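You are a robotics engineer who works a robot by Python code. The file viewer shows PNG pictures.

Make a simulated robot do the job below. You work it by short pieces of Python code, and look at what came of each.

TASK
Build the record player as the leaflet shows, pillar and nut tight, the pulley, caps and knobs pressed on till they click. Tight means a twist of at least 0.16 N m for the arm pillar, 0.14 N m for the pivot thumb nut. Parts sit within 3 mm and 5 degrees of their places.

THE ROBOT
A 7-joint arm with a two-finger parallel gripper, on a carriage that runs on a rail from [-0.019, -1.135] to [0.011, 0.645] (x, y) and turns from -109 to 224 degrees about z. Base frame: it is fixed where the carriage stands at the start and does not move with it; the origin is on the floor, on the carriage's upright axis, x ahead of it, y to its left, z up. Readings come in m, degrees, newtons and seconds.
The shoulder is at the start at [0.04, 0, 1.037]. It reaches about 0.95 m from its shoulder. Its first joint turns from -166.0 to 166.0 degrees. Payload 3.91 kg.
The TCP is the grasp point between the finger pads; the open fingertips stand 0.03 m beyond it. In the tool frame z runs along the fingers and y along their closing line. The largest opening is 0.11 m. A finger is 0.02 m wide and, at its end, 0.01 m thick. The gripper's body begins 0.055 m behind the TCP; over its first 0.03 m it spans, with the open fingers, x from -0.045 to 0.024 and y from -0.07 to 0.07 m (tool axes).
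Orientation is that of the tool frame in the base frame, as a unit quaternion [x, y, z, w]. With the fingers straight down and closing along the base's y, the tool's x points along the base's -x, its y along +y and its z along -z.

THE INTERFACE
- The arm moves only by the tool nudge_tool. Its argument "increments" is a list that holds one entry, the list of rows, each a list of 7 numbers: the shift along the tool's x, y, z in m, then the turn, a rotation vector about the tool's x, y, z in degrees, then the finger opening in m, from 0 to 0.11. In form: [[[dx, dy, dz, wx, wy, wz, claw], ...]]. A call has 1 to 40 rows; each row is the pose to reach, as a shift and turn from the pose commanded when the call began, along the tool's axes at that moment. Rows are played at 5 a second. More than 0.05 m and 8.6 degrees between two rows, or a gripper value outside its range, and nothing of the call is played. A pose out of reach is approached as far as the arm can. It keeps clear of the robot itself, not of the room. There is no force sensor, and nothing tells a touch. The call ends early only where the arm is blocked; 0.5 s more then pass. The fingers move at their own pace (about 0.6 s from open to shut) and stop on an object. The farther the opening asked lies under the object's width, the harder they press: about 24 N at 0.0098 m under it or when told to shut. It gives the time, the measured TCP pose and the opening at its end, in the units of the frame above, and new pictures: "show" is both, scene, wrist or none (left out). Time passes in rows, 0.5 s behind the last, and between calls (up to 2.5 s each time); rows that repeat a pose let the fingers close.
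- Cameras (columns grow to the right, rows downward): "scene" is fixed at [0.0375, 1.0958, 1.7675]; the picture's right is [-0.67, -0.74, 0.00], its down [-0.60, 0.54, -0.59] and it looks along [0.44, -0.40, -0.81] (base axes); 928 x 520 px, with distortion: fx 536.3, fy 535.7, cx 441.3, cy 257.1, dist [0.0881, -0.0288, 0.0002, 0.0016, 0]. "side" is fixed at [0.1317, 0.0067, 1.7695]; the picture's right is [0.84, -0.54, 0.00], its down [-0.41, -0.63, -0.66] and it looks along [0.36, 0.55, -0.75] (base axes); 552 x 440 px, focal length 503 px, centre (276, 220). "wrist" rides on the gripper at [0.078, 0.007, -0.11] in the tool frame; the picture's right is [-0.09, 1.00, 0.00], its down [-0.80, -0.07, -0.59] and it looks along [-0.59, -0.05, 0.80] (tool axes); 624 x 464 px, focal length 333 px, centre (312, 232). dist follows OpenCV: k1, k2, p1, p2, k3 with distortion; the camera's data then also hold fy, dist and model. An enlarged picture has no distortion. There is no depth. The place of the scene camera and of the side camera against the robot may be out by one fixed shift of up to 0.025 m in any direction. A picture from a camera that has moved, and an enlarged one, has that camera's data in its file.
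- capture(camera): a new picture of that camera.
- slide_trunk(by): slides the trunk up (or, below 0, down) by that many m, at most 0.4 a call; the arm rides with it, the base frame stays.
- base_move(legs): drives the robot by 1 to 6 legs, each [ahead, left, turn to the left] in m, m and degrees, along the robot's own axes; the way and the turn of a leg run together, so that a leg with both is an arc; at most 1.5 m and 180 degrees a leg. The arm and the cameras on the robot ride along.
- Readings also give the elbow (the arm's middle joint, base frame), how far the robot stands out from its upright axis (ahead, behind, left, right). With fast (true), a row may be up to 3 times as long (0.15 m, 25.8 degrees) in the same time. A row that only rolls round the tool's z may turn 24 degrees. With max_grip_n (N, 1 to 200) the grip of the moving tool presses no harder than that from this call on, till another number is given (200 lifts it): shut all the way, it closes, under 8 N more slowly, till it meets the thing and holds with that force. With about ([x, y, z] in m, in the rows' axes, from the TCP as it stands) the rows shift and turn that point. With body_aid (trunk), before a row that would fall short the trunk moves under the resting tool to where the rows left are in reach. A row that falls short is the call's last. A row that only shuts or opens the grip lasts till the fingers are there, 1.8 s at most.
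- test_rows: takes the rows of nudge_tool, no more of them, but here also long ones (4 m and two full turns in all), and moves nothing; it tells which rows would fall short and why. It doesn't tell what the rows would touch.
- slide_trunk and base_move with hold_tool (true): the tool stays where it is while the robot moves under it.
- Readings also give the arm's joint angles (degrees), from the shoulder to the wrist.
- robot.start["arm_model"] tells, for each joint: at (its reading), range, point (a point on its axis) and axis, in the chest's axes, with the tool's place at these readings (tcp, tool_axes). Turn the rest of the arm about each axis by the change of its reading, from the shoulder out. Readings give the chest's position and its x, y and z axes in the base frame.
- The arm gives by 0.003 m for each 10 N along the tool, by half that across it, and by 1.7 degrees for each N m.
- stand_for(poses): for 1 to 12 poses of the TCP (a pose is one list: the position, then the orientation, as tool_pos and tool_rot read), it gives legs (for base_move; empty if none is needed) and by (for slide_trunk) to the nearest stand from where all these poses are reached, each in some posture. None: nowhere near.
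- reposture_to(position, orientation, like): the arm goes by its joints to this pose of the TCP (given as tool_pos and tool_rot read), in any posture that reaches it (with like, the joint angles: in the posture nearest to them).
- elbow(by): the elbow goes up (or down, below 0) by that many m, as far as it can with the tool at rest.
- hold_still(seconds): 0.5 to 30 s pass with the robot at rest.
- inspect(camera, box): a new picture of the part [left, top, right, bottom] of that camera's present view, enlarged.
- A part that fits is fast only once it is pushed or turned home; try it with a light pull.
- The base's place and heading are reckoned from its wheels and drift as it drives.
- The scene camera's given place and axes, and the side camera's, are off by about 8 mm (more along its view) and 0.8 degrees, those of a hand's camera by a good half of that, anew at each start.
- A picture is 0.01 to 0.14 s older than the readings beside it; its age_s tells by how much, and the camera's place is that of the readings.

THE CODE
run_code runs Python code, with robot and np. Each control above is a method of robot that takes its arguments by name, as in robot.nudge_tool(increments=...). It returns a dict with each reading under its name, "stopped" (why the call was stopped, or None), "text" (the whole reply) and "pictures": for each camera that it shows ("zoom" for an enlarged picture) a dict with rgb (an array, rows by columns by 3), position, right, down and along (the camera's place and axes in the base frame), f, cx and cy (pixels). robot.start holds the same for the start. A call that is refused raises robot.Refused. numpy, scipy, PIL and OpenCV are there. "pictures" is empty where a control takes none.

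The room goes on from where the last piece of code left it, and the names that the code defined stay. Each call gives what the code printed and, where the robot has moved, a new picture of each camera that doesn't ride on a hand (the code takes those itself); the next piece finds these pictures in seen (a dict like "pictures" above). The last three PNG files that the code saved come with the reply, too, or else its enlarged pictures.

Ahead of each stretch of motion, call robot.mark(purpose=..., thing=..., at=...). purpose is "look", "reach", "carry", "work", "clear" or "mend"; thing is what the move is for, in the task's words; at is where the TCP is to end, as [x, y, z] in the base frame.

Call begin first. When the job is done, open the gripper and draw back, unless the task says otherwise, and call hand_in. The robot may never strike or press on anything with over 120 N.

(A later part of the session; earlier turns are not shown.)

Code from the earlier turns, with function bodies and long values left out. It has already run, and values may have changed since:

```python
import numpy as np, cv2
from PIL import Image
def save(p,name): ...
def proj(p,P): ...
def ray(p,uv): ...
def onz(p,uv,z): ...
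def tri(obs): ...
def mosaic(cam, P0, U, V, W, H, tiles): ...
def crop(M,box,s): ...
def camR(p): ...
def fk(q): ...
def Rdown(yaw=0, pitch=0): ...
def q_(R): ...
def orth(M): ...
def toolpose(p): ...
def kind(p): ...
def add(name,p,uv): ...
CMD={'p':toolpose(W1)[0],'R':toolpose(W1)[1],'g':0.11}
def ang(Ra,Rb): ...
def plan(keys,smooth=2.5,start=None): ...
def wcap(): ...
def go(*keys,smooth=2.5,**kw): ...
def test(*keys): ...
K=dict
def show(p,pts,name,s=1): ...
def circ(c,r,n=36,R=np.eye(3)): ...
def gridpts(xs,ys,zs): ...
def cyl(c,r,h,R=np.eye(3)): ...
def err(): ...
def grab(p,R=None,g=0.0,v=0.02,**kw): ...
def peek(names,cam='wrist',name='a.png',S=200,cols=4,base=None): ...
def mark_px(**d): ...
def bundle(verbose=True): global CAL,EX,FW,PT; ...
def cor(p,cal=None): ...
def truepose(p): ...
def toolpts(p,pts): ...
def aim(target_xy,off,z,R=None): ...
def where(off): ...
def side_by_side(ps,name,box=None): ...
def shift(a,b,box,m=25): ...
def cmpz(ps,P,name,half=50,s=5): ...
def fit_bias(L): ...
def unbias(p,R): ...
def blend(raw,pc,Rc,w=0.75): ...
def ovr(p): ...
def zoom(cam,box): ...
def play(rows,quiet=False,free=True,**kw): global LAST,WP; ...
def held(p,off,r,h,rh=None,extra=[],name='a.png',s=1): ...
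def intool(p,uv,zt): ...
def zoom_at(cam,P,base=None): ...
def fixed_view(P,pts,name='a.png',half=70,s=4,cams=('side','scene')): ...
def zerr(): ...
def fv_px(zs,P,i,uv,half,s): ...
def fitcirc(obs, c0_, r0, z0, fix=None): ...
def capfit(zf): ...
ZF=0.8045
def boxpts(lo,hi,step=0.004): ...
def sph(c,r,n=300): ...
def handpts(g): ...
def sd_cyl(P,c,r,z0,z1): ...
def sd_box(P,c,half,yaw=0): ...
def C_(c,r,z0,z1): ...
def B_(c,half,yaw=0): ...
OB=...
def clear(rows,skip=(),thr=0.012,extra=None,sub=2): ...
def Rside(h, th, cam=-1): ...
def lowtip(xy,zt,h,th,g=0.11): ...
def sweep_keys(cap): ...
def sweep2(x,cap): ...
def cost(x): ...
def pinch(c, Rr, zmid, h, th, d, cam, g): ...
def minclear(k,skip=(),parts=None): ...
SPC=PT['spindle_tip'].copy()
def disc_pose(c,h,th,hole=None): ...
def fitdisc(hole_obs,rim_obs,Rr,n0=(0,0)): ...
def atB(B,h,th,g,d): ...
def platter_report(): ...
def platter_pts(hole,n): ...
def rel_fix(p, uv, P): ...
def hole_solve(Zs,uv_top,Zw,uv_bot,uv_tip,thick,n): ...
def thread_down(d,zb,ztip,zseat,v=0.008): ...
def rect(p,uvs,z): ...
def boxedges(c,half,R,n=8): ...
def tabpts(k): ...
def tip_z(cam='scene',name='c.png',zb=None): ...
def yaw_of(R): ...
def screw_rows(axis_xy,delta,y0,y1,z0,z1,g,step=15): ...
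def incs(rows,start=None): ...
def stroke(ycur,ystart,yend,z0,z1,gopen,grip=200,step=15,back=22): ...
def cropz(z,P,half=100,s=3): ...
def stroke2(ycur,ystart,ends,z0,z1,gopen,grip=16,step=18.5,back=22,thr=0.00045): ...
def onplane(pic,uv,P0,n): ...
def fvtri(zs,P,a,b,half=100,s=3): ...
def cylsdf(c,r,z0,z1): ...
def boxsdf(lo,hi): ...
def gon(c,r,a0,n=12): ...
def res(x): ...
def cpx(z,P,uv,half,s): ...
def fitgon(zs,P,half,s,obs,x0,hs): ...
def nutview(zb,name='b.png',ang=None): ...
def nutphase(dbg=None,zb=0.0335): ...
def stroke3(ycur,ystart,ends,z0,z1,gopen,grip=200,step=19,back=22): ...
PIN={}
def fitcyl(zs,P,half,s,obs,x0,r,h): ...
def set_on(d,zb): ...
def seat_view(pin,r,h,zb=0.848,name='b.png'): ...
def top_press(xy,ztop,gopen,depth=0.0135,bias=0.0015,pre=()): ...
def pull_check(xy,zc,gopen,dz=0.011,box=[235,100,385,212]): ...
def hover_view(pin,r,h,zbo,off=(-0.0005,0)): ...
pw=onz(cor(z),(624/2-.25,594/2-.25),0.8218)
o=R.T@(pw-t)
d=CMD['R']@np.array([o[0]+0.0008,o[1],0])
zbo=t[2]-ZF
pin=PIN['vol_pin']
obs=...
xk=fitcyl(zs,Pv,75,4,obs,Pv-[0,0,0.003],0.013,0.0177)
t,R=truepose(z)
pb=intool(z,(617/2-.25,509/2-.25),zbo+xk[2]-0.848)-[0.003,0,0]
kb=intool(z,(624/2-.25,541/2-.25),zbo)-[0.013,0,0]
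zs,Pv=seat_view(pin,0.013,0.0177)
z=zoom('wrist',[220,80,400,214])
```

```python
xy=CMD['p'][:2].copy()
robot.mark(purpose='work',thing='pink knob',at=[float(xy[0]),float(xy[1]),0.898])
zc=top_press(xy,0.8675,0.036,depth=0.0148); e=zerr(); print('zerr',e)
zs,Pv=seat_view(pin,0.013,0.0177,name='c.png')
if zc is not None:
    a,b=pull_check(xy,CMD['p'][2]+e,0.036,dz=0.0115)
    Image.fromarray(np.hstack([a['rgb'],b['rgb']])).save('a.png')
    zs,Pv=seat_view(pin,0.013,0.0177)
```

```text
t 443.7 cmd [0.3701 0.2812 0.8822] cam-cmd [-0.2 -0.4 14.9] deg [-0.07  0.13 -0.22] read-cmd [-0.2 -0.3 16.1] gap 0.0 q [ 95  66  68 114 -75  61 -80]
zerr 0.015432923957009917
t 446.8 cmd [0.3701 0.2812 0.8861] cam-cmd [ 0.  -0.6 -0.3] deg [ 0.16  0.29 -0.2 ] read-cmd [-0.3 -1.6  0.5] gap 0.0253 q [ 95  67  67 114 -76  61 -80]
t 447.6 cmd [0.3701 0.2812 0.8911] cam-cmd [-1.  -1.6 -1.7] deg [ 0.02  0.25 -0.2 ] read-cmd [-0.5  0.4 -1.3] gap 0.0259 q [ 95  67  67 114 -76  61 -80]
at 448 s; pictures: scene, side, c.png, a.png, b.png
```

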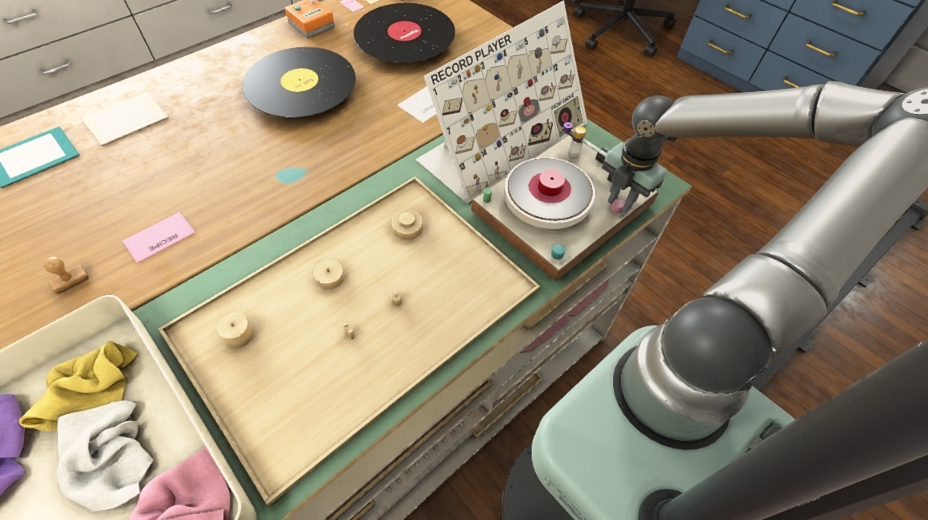

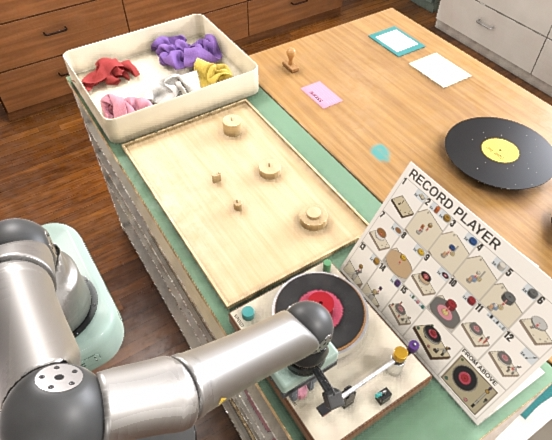

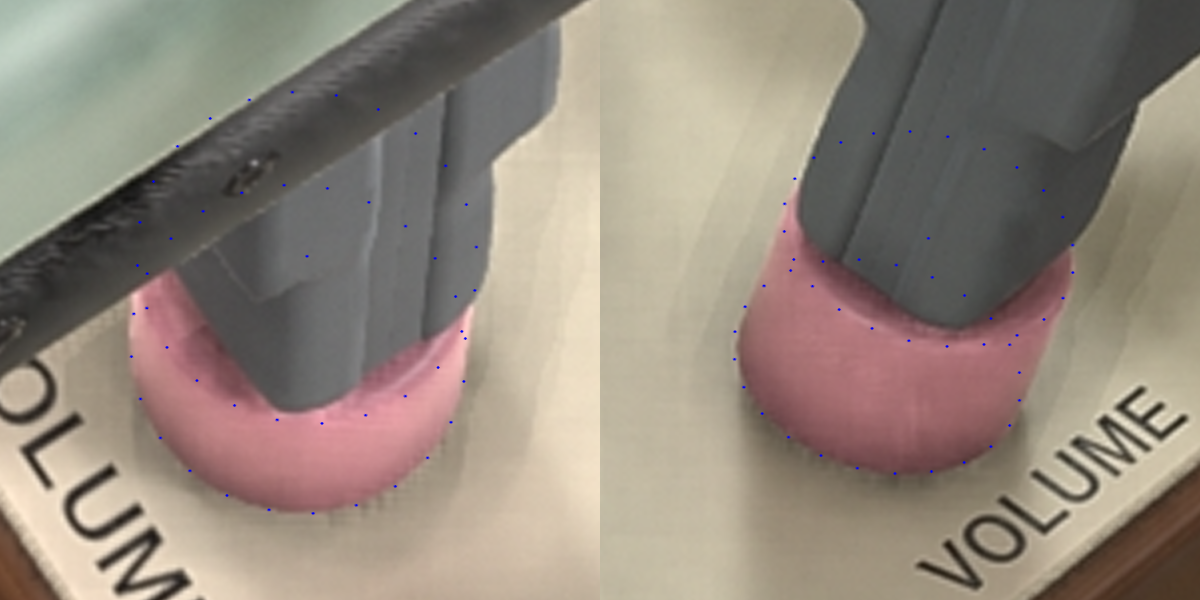

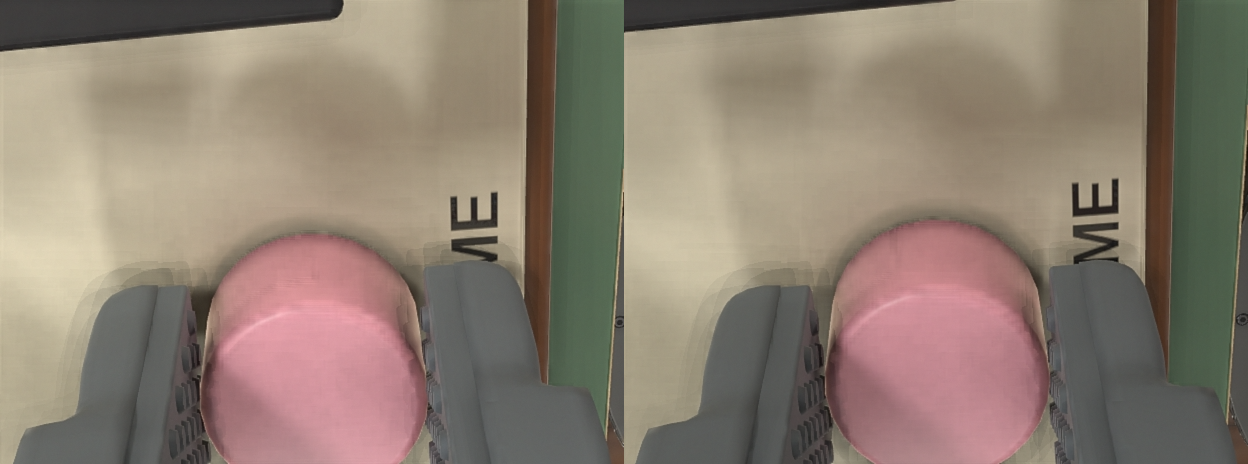

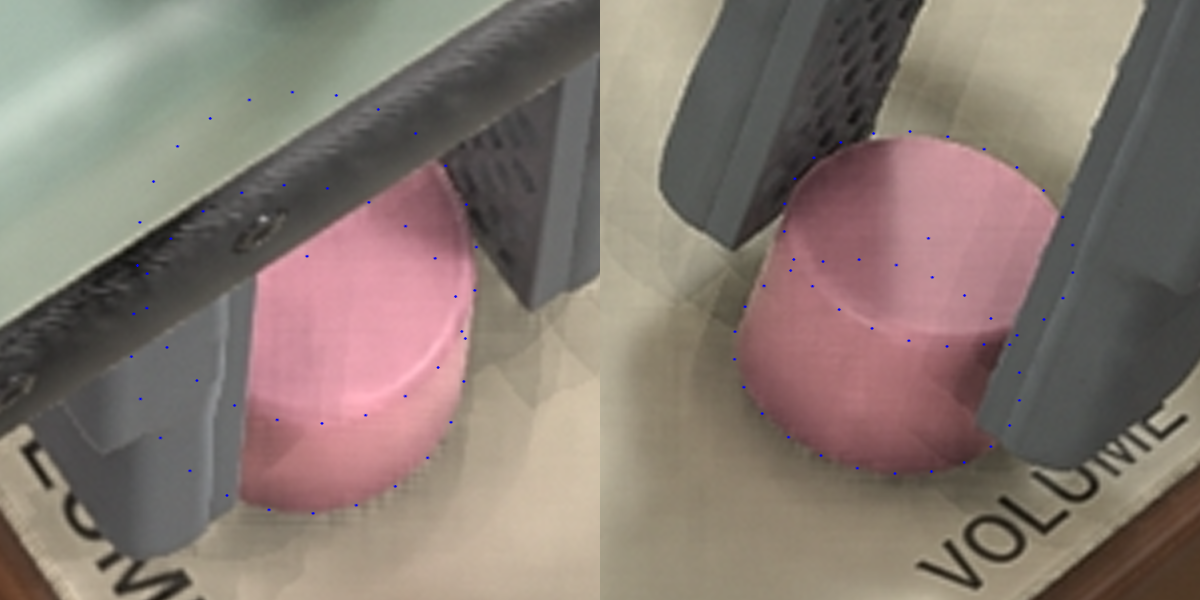

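```python
OB['pink3']=cylsdf(PIN['vol_pin'],0.013,0.848,0.866); OB.pop('vol_pin',None)
robot.mark(purpose='clear',thing='record player',at=[0.40,0.62,1.05])
keys=[K(g=0.04,hold=1.3),K(p=[xy[0],xy[1]+0.003,0.965],v=0.025),K(p=[0.40,0.62,1.05],g=0.06,v=0.045)]
rows=plan(keys); clear(rows[2:]); play(rows,max_grip_n=200)
a=zoom('side',[222,250,452,440]); Image.fromarray(cv2.resize(a['rgb'],None,fx=2,fy=2,interpolation=cv2.INTER_CUBIC)).save('a.png')
b=zoom('scene',[440,105,700,290]); Image.fromarray(b['rgb']).save('b.png')
c_=zoom('side',[430,340,515,425]); Image.fromarray(cv2.resize(c_['rgb'],None,fx=2,fy=2,interpolation=cv2.INTER_CUBIC)).save('c.png')
```

```text
f+/pink3 10.6@0; f-/pink3 11.6@0 | rows 13
t 451.1 cmd [0.4  0.62 1.05] cam-cmd [-1.6  0.3 -1. ] deg [ 0.12  0.27 -0.01] read-cmd [-0.9 -0.  -0.9] gap 0.0596 q [ 71  44  91 132 -51  62 -39]
at 451 s; pictures: scene, side, a.png, b.png, c.png
```

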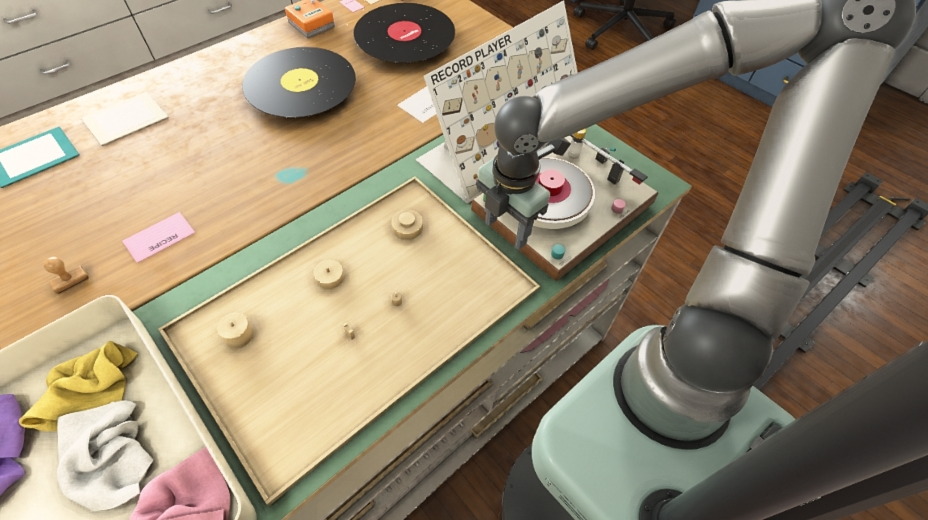

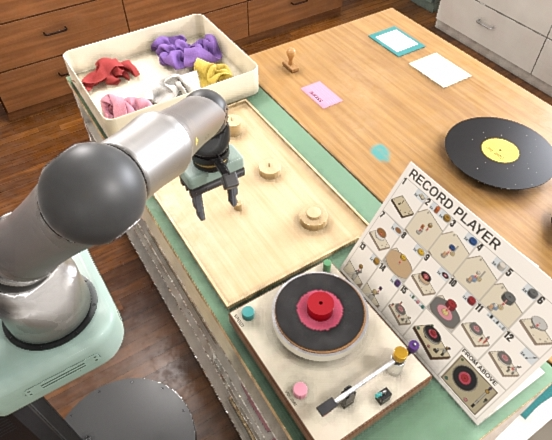

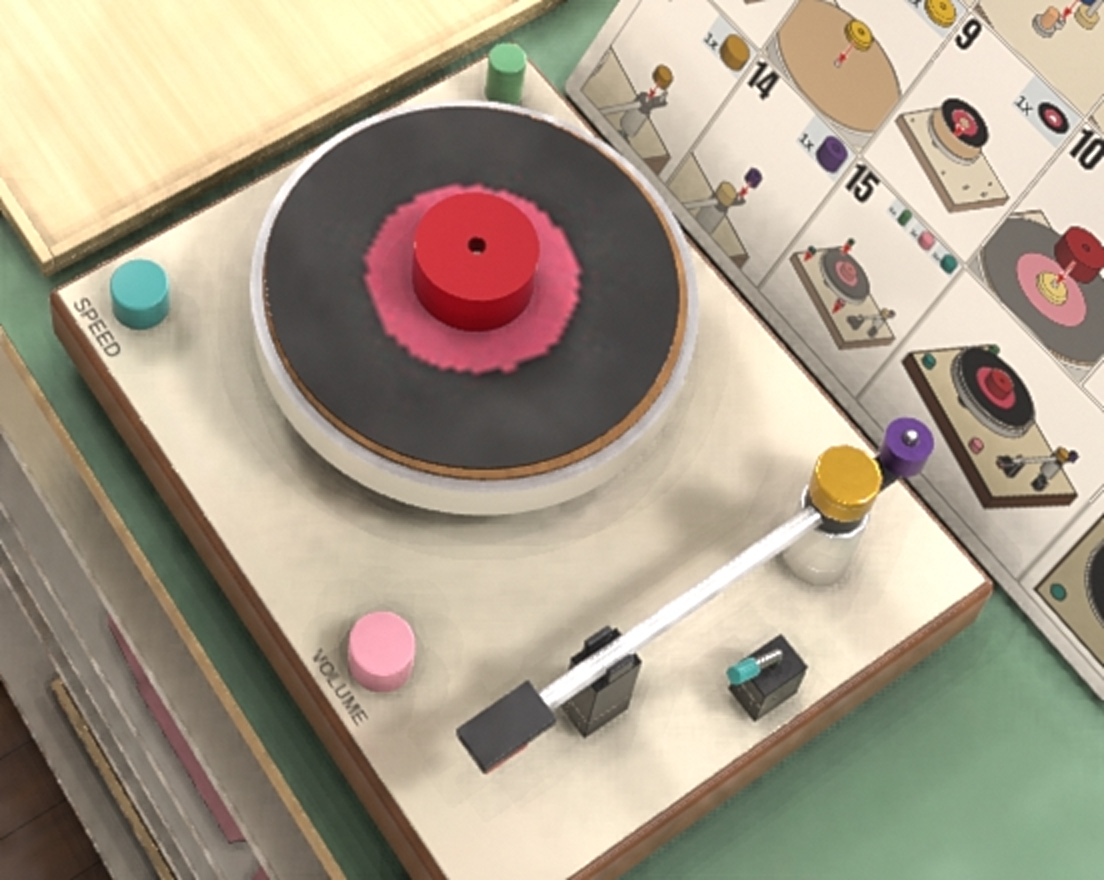

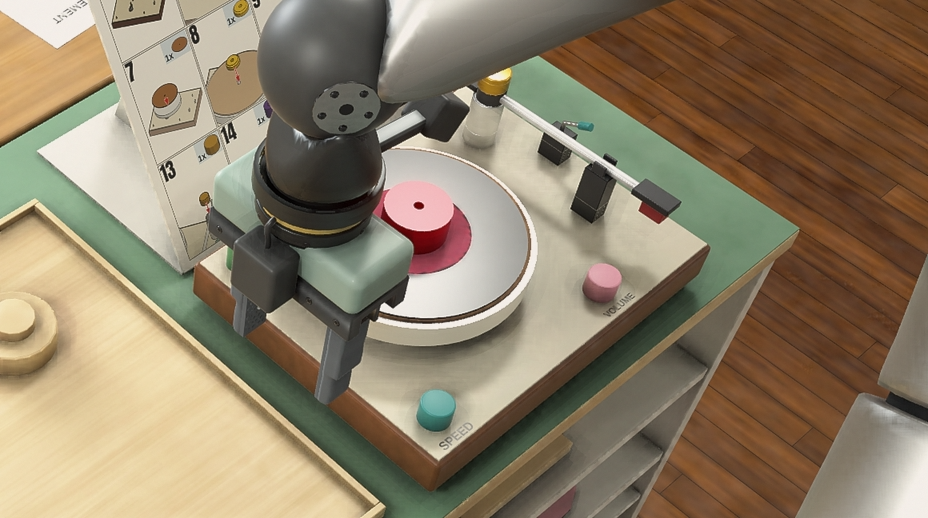

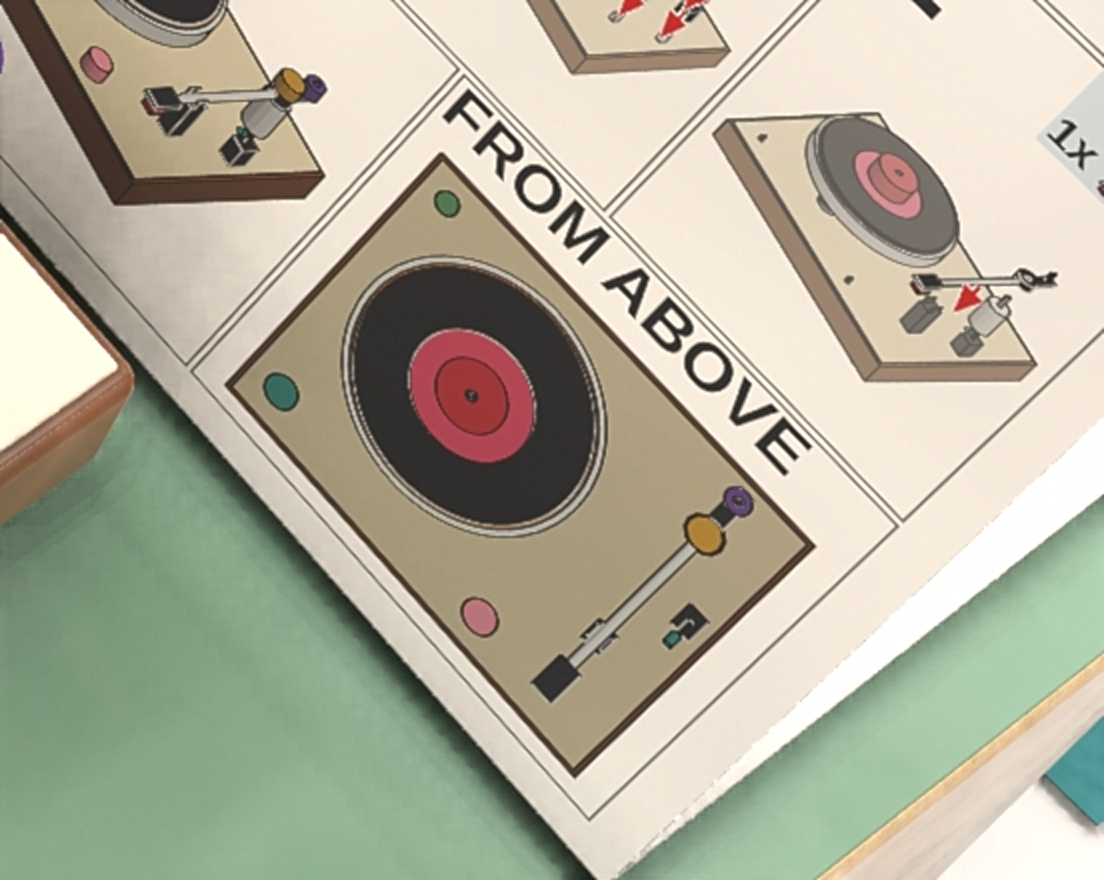

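```python
c0=np.array([SPC[0],SPC[1],0.0])
a=zoom('side',[262,258,378,368])
show(a,[(circ(c0+[0,0,0.8955],0.0875,60),(0,255,0)),(circ(c0+[0,0,0.9205],0.0245,30),(0,0,255)),(np.array([c0+[0,0,0.9205]]),(0,255,0))],'a.png',s=2)
s0=robot.start['pictures']['scene']['rgb']; d0=robot.start['pictures']['side']['rgb']
s1=seen['scene']['rgb']; d1=seen['side']['rgb']
Image.fromarray(np.vstack([s0,s1])).save('b.png'); Image.fromarray(np.hstack([d0,d1])).save('c.png')
```

```text
at 451 s; pictures: a.png, b.png, c.png
```

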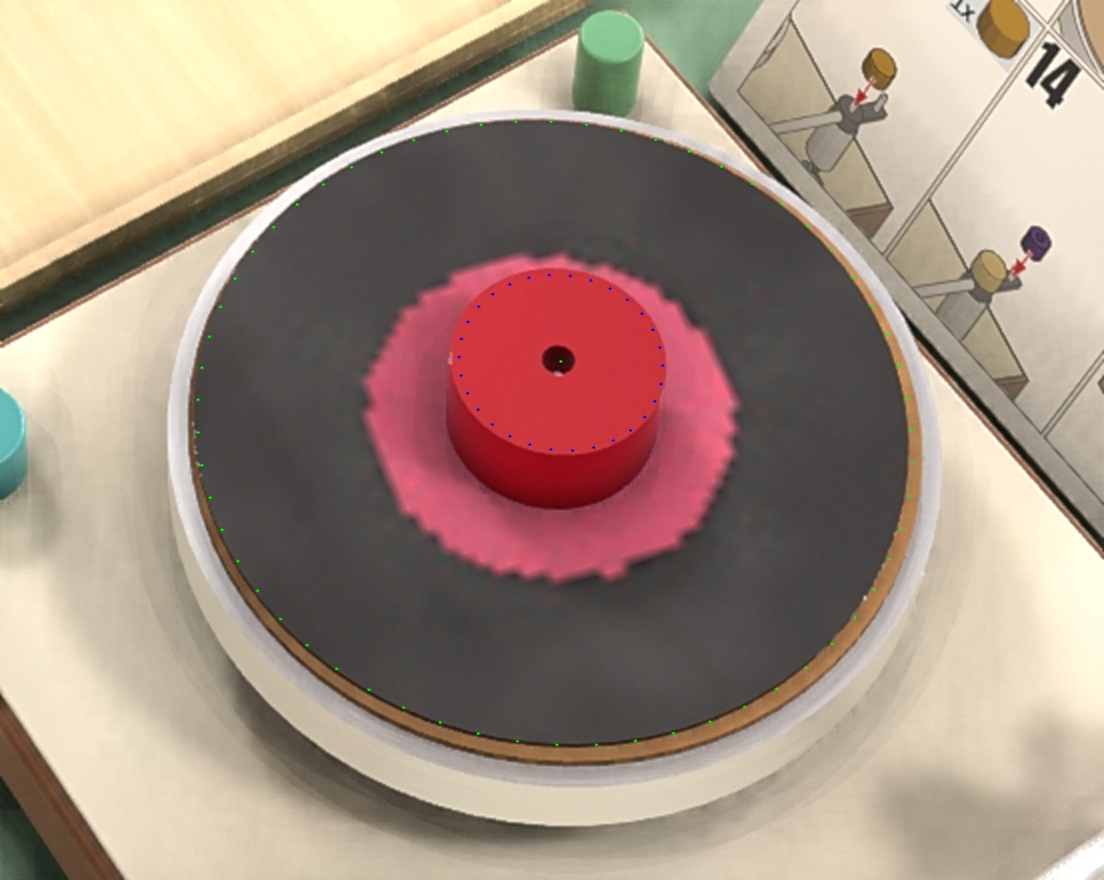

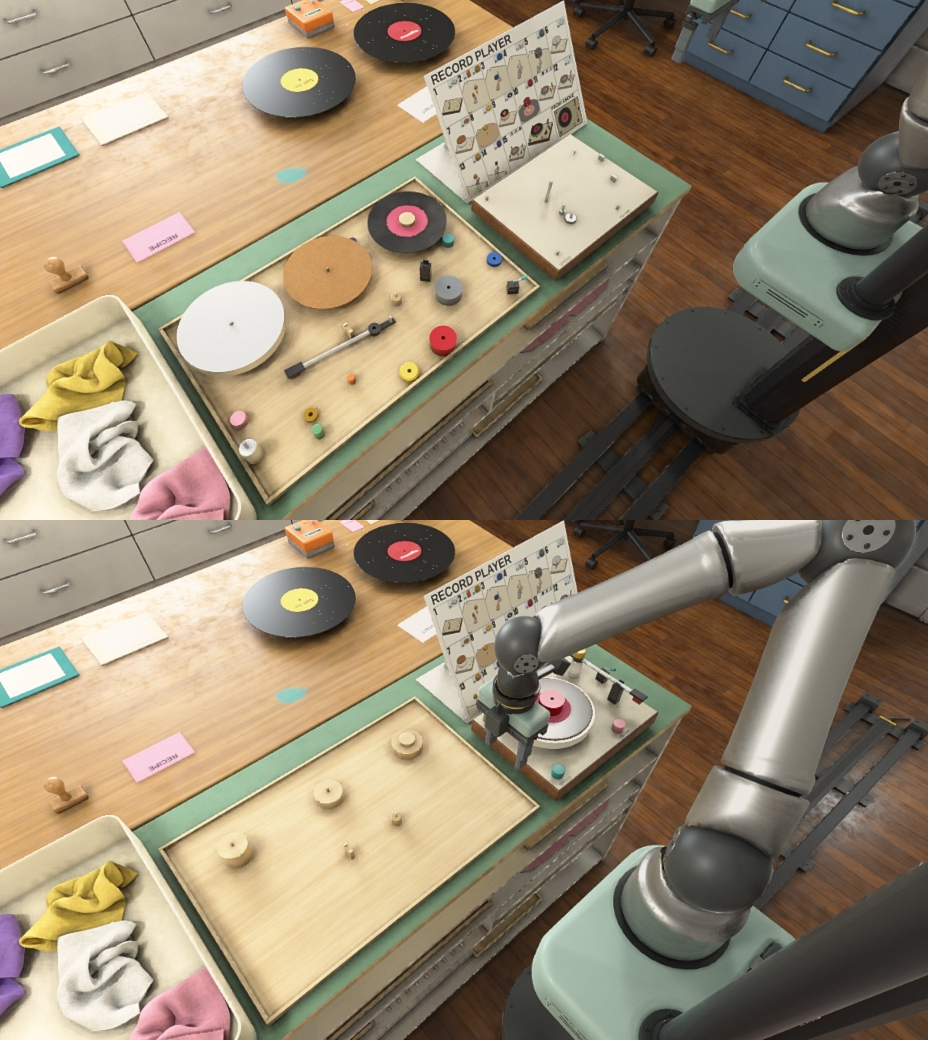

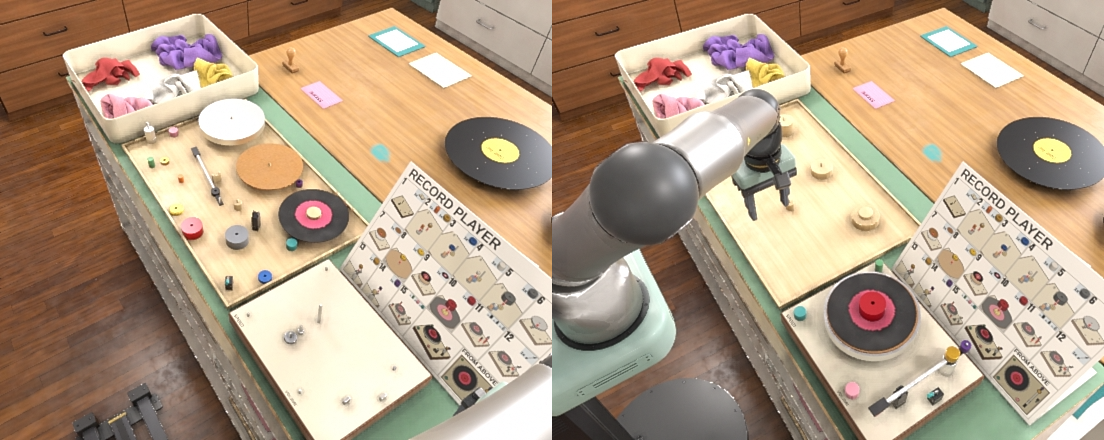

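Request:
hand_in()

```text
Handed in.
```

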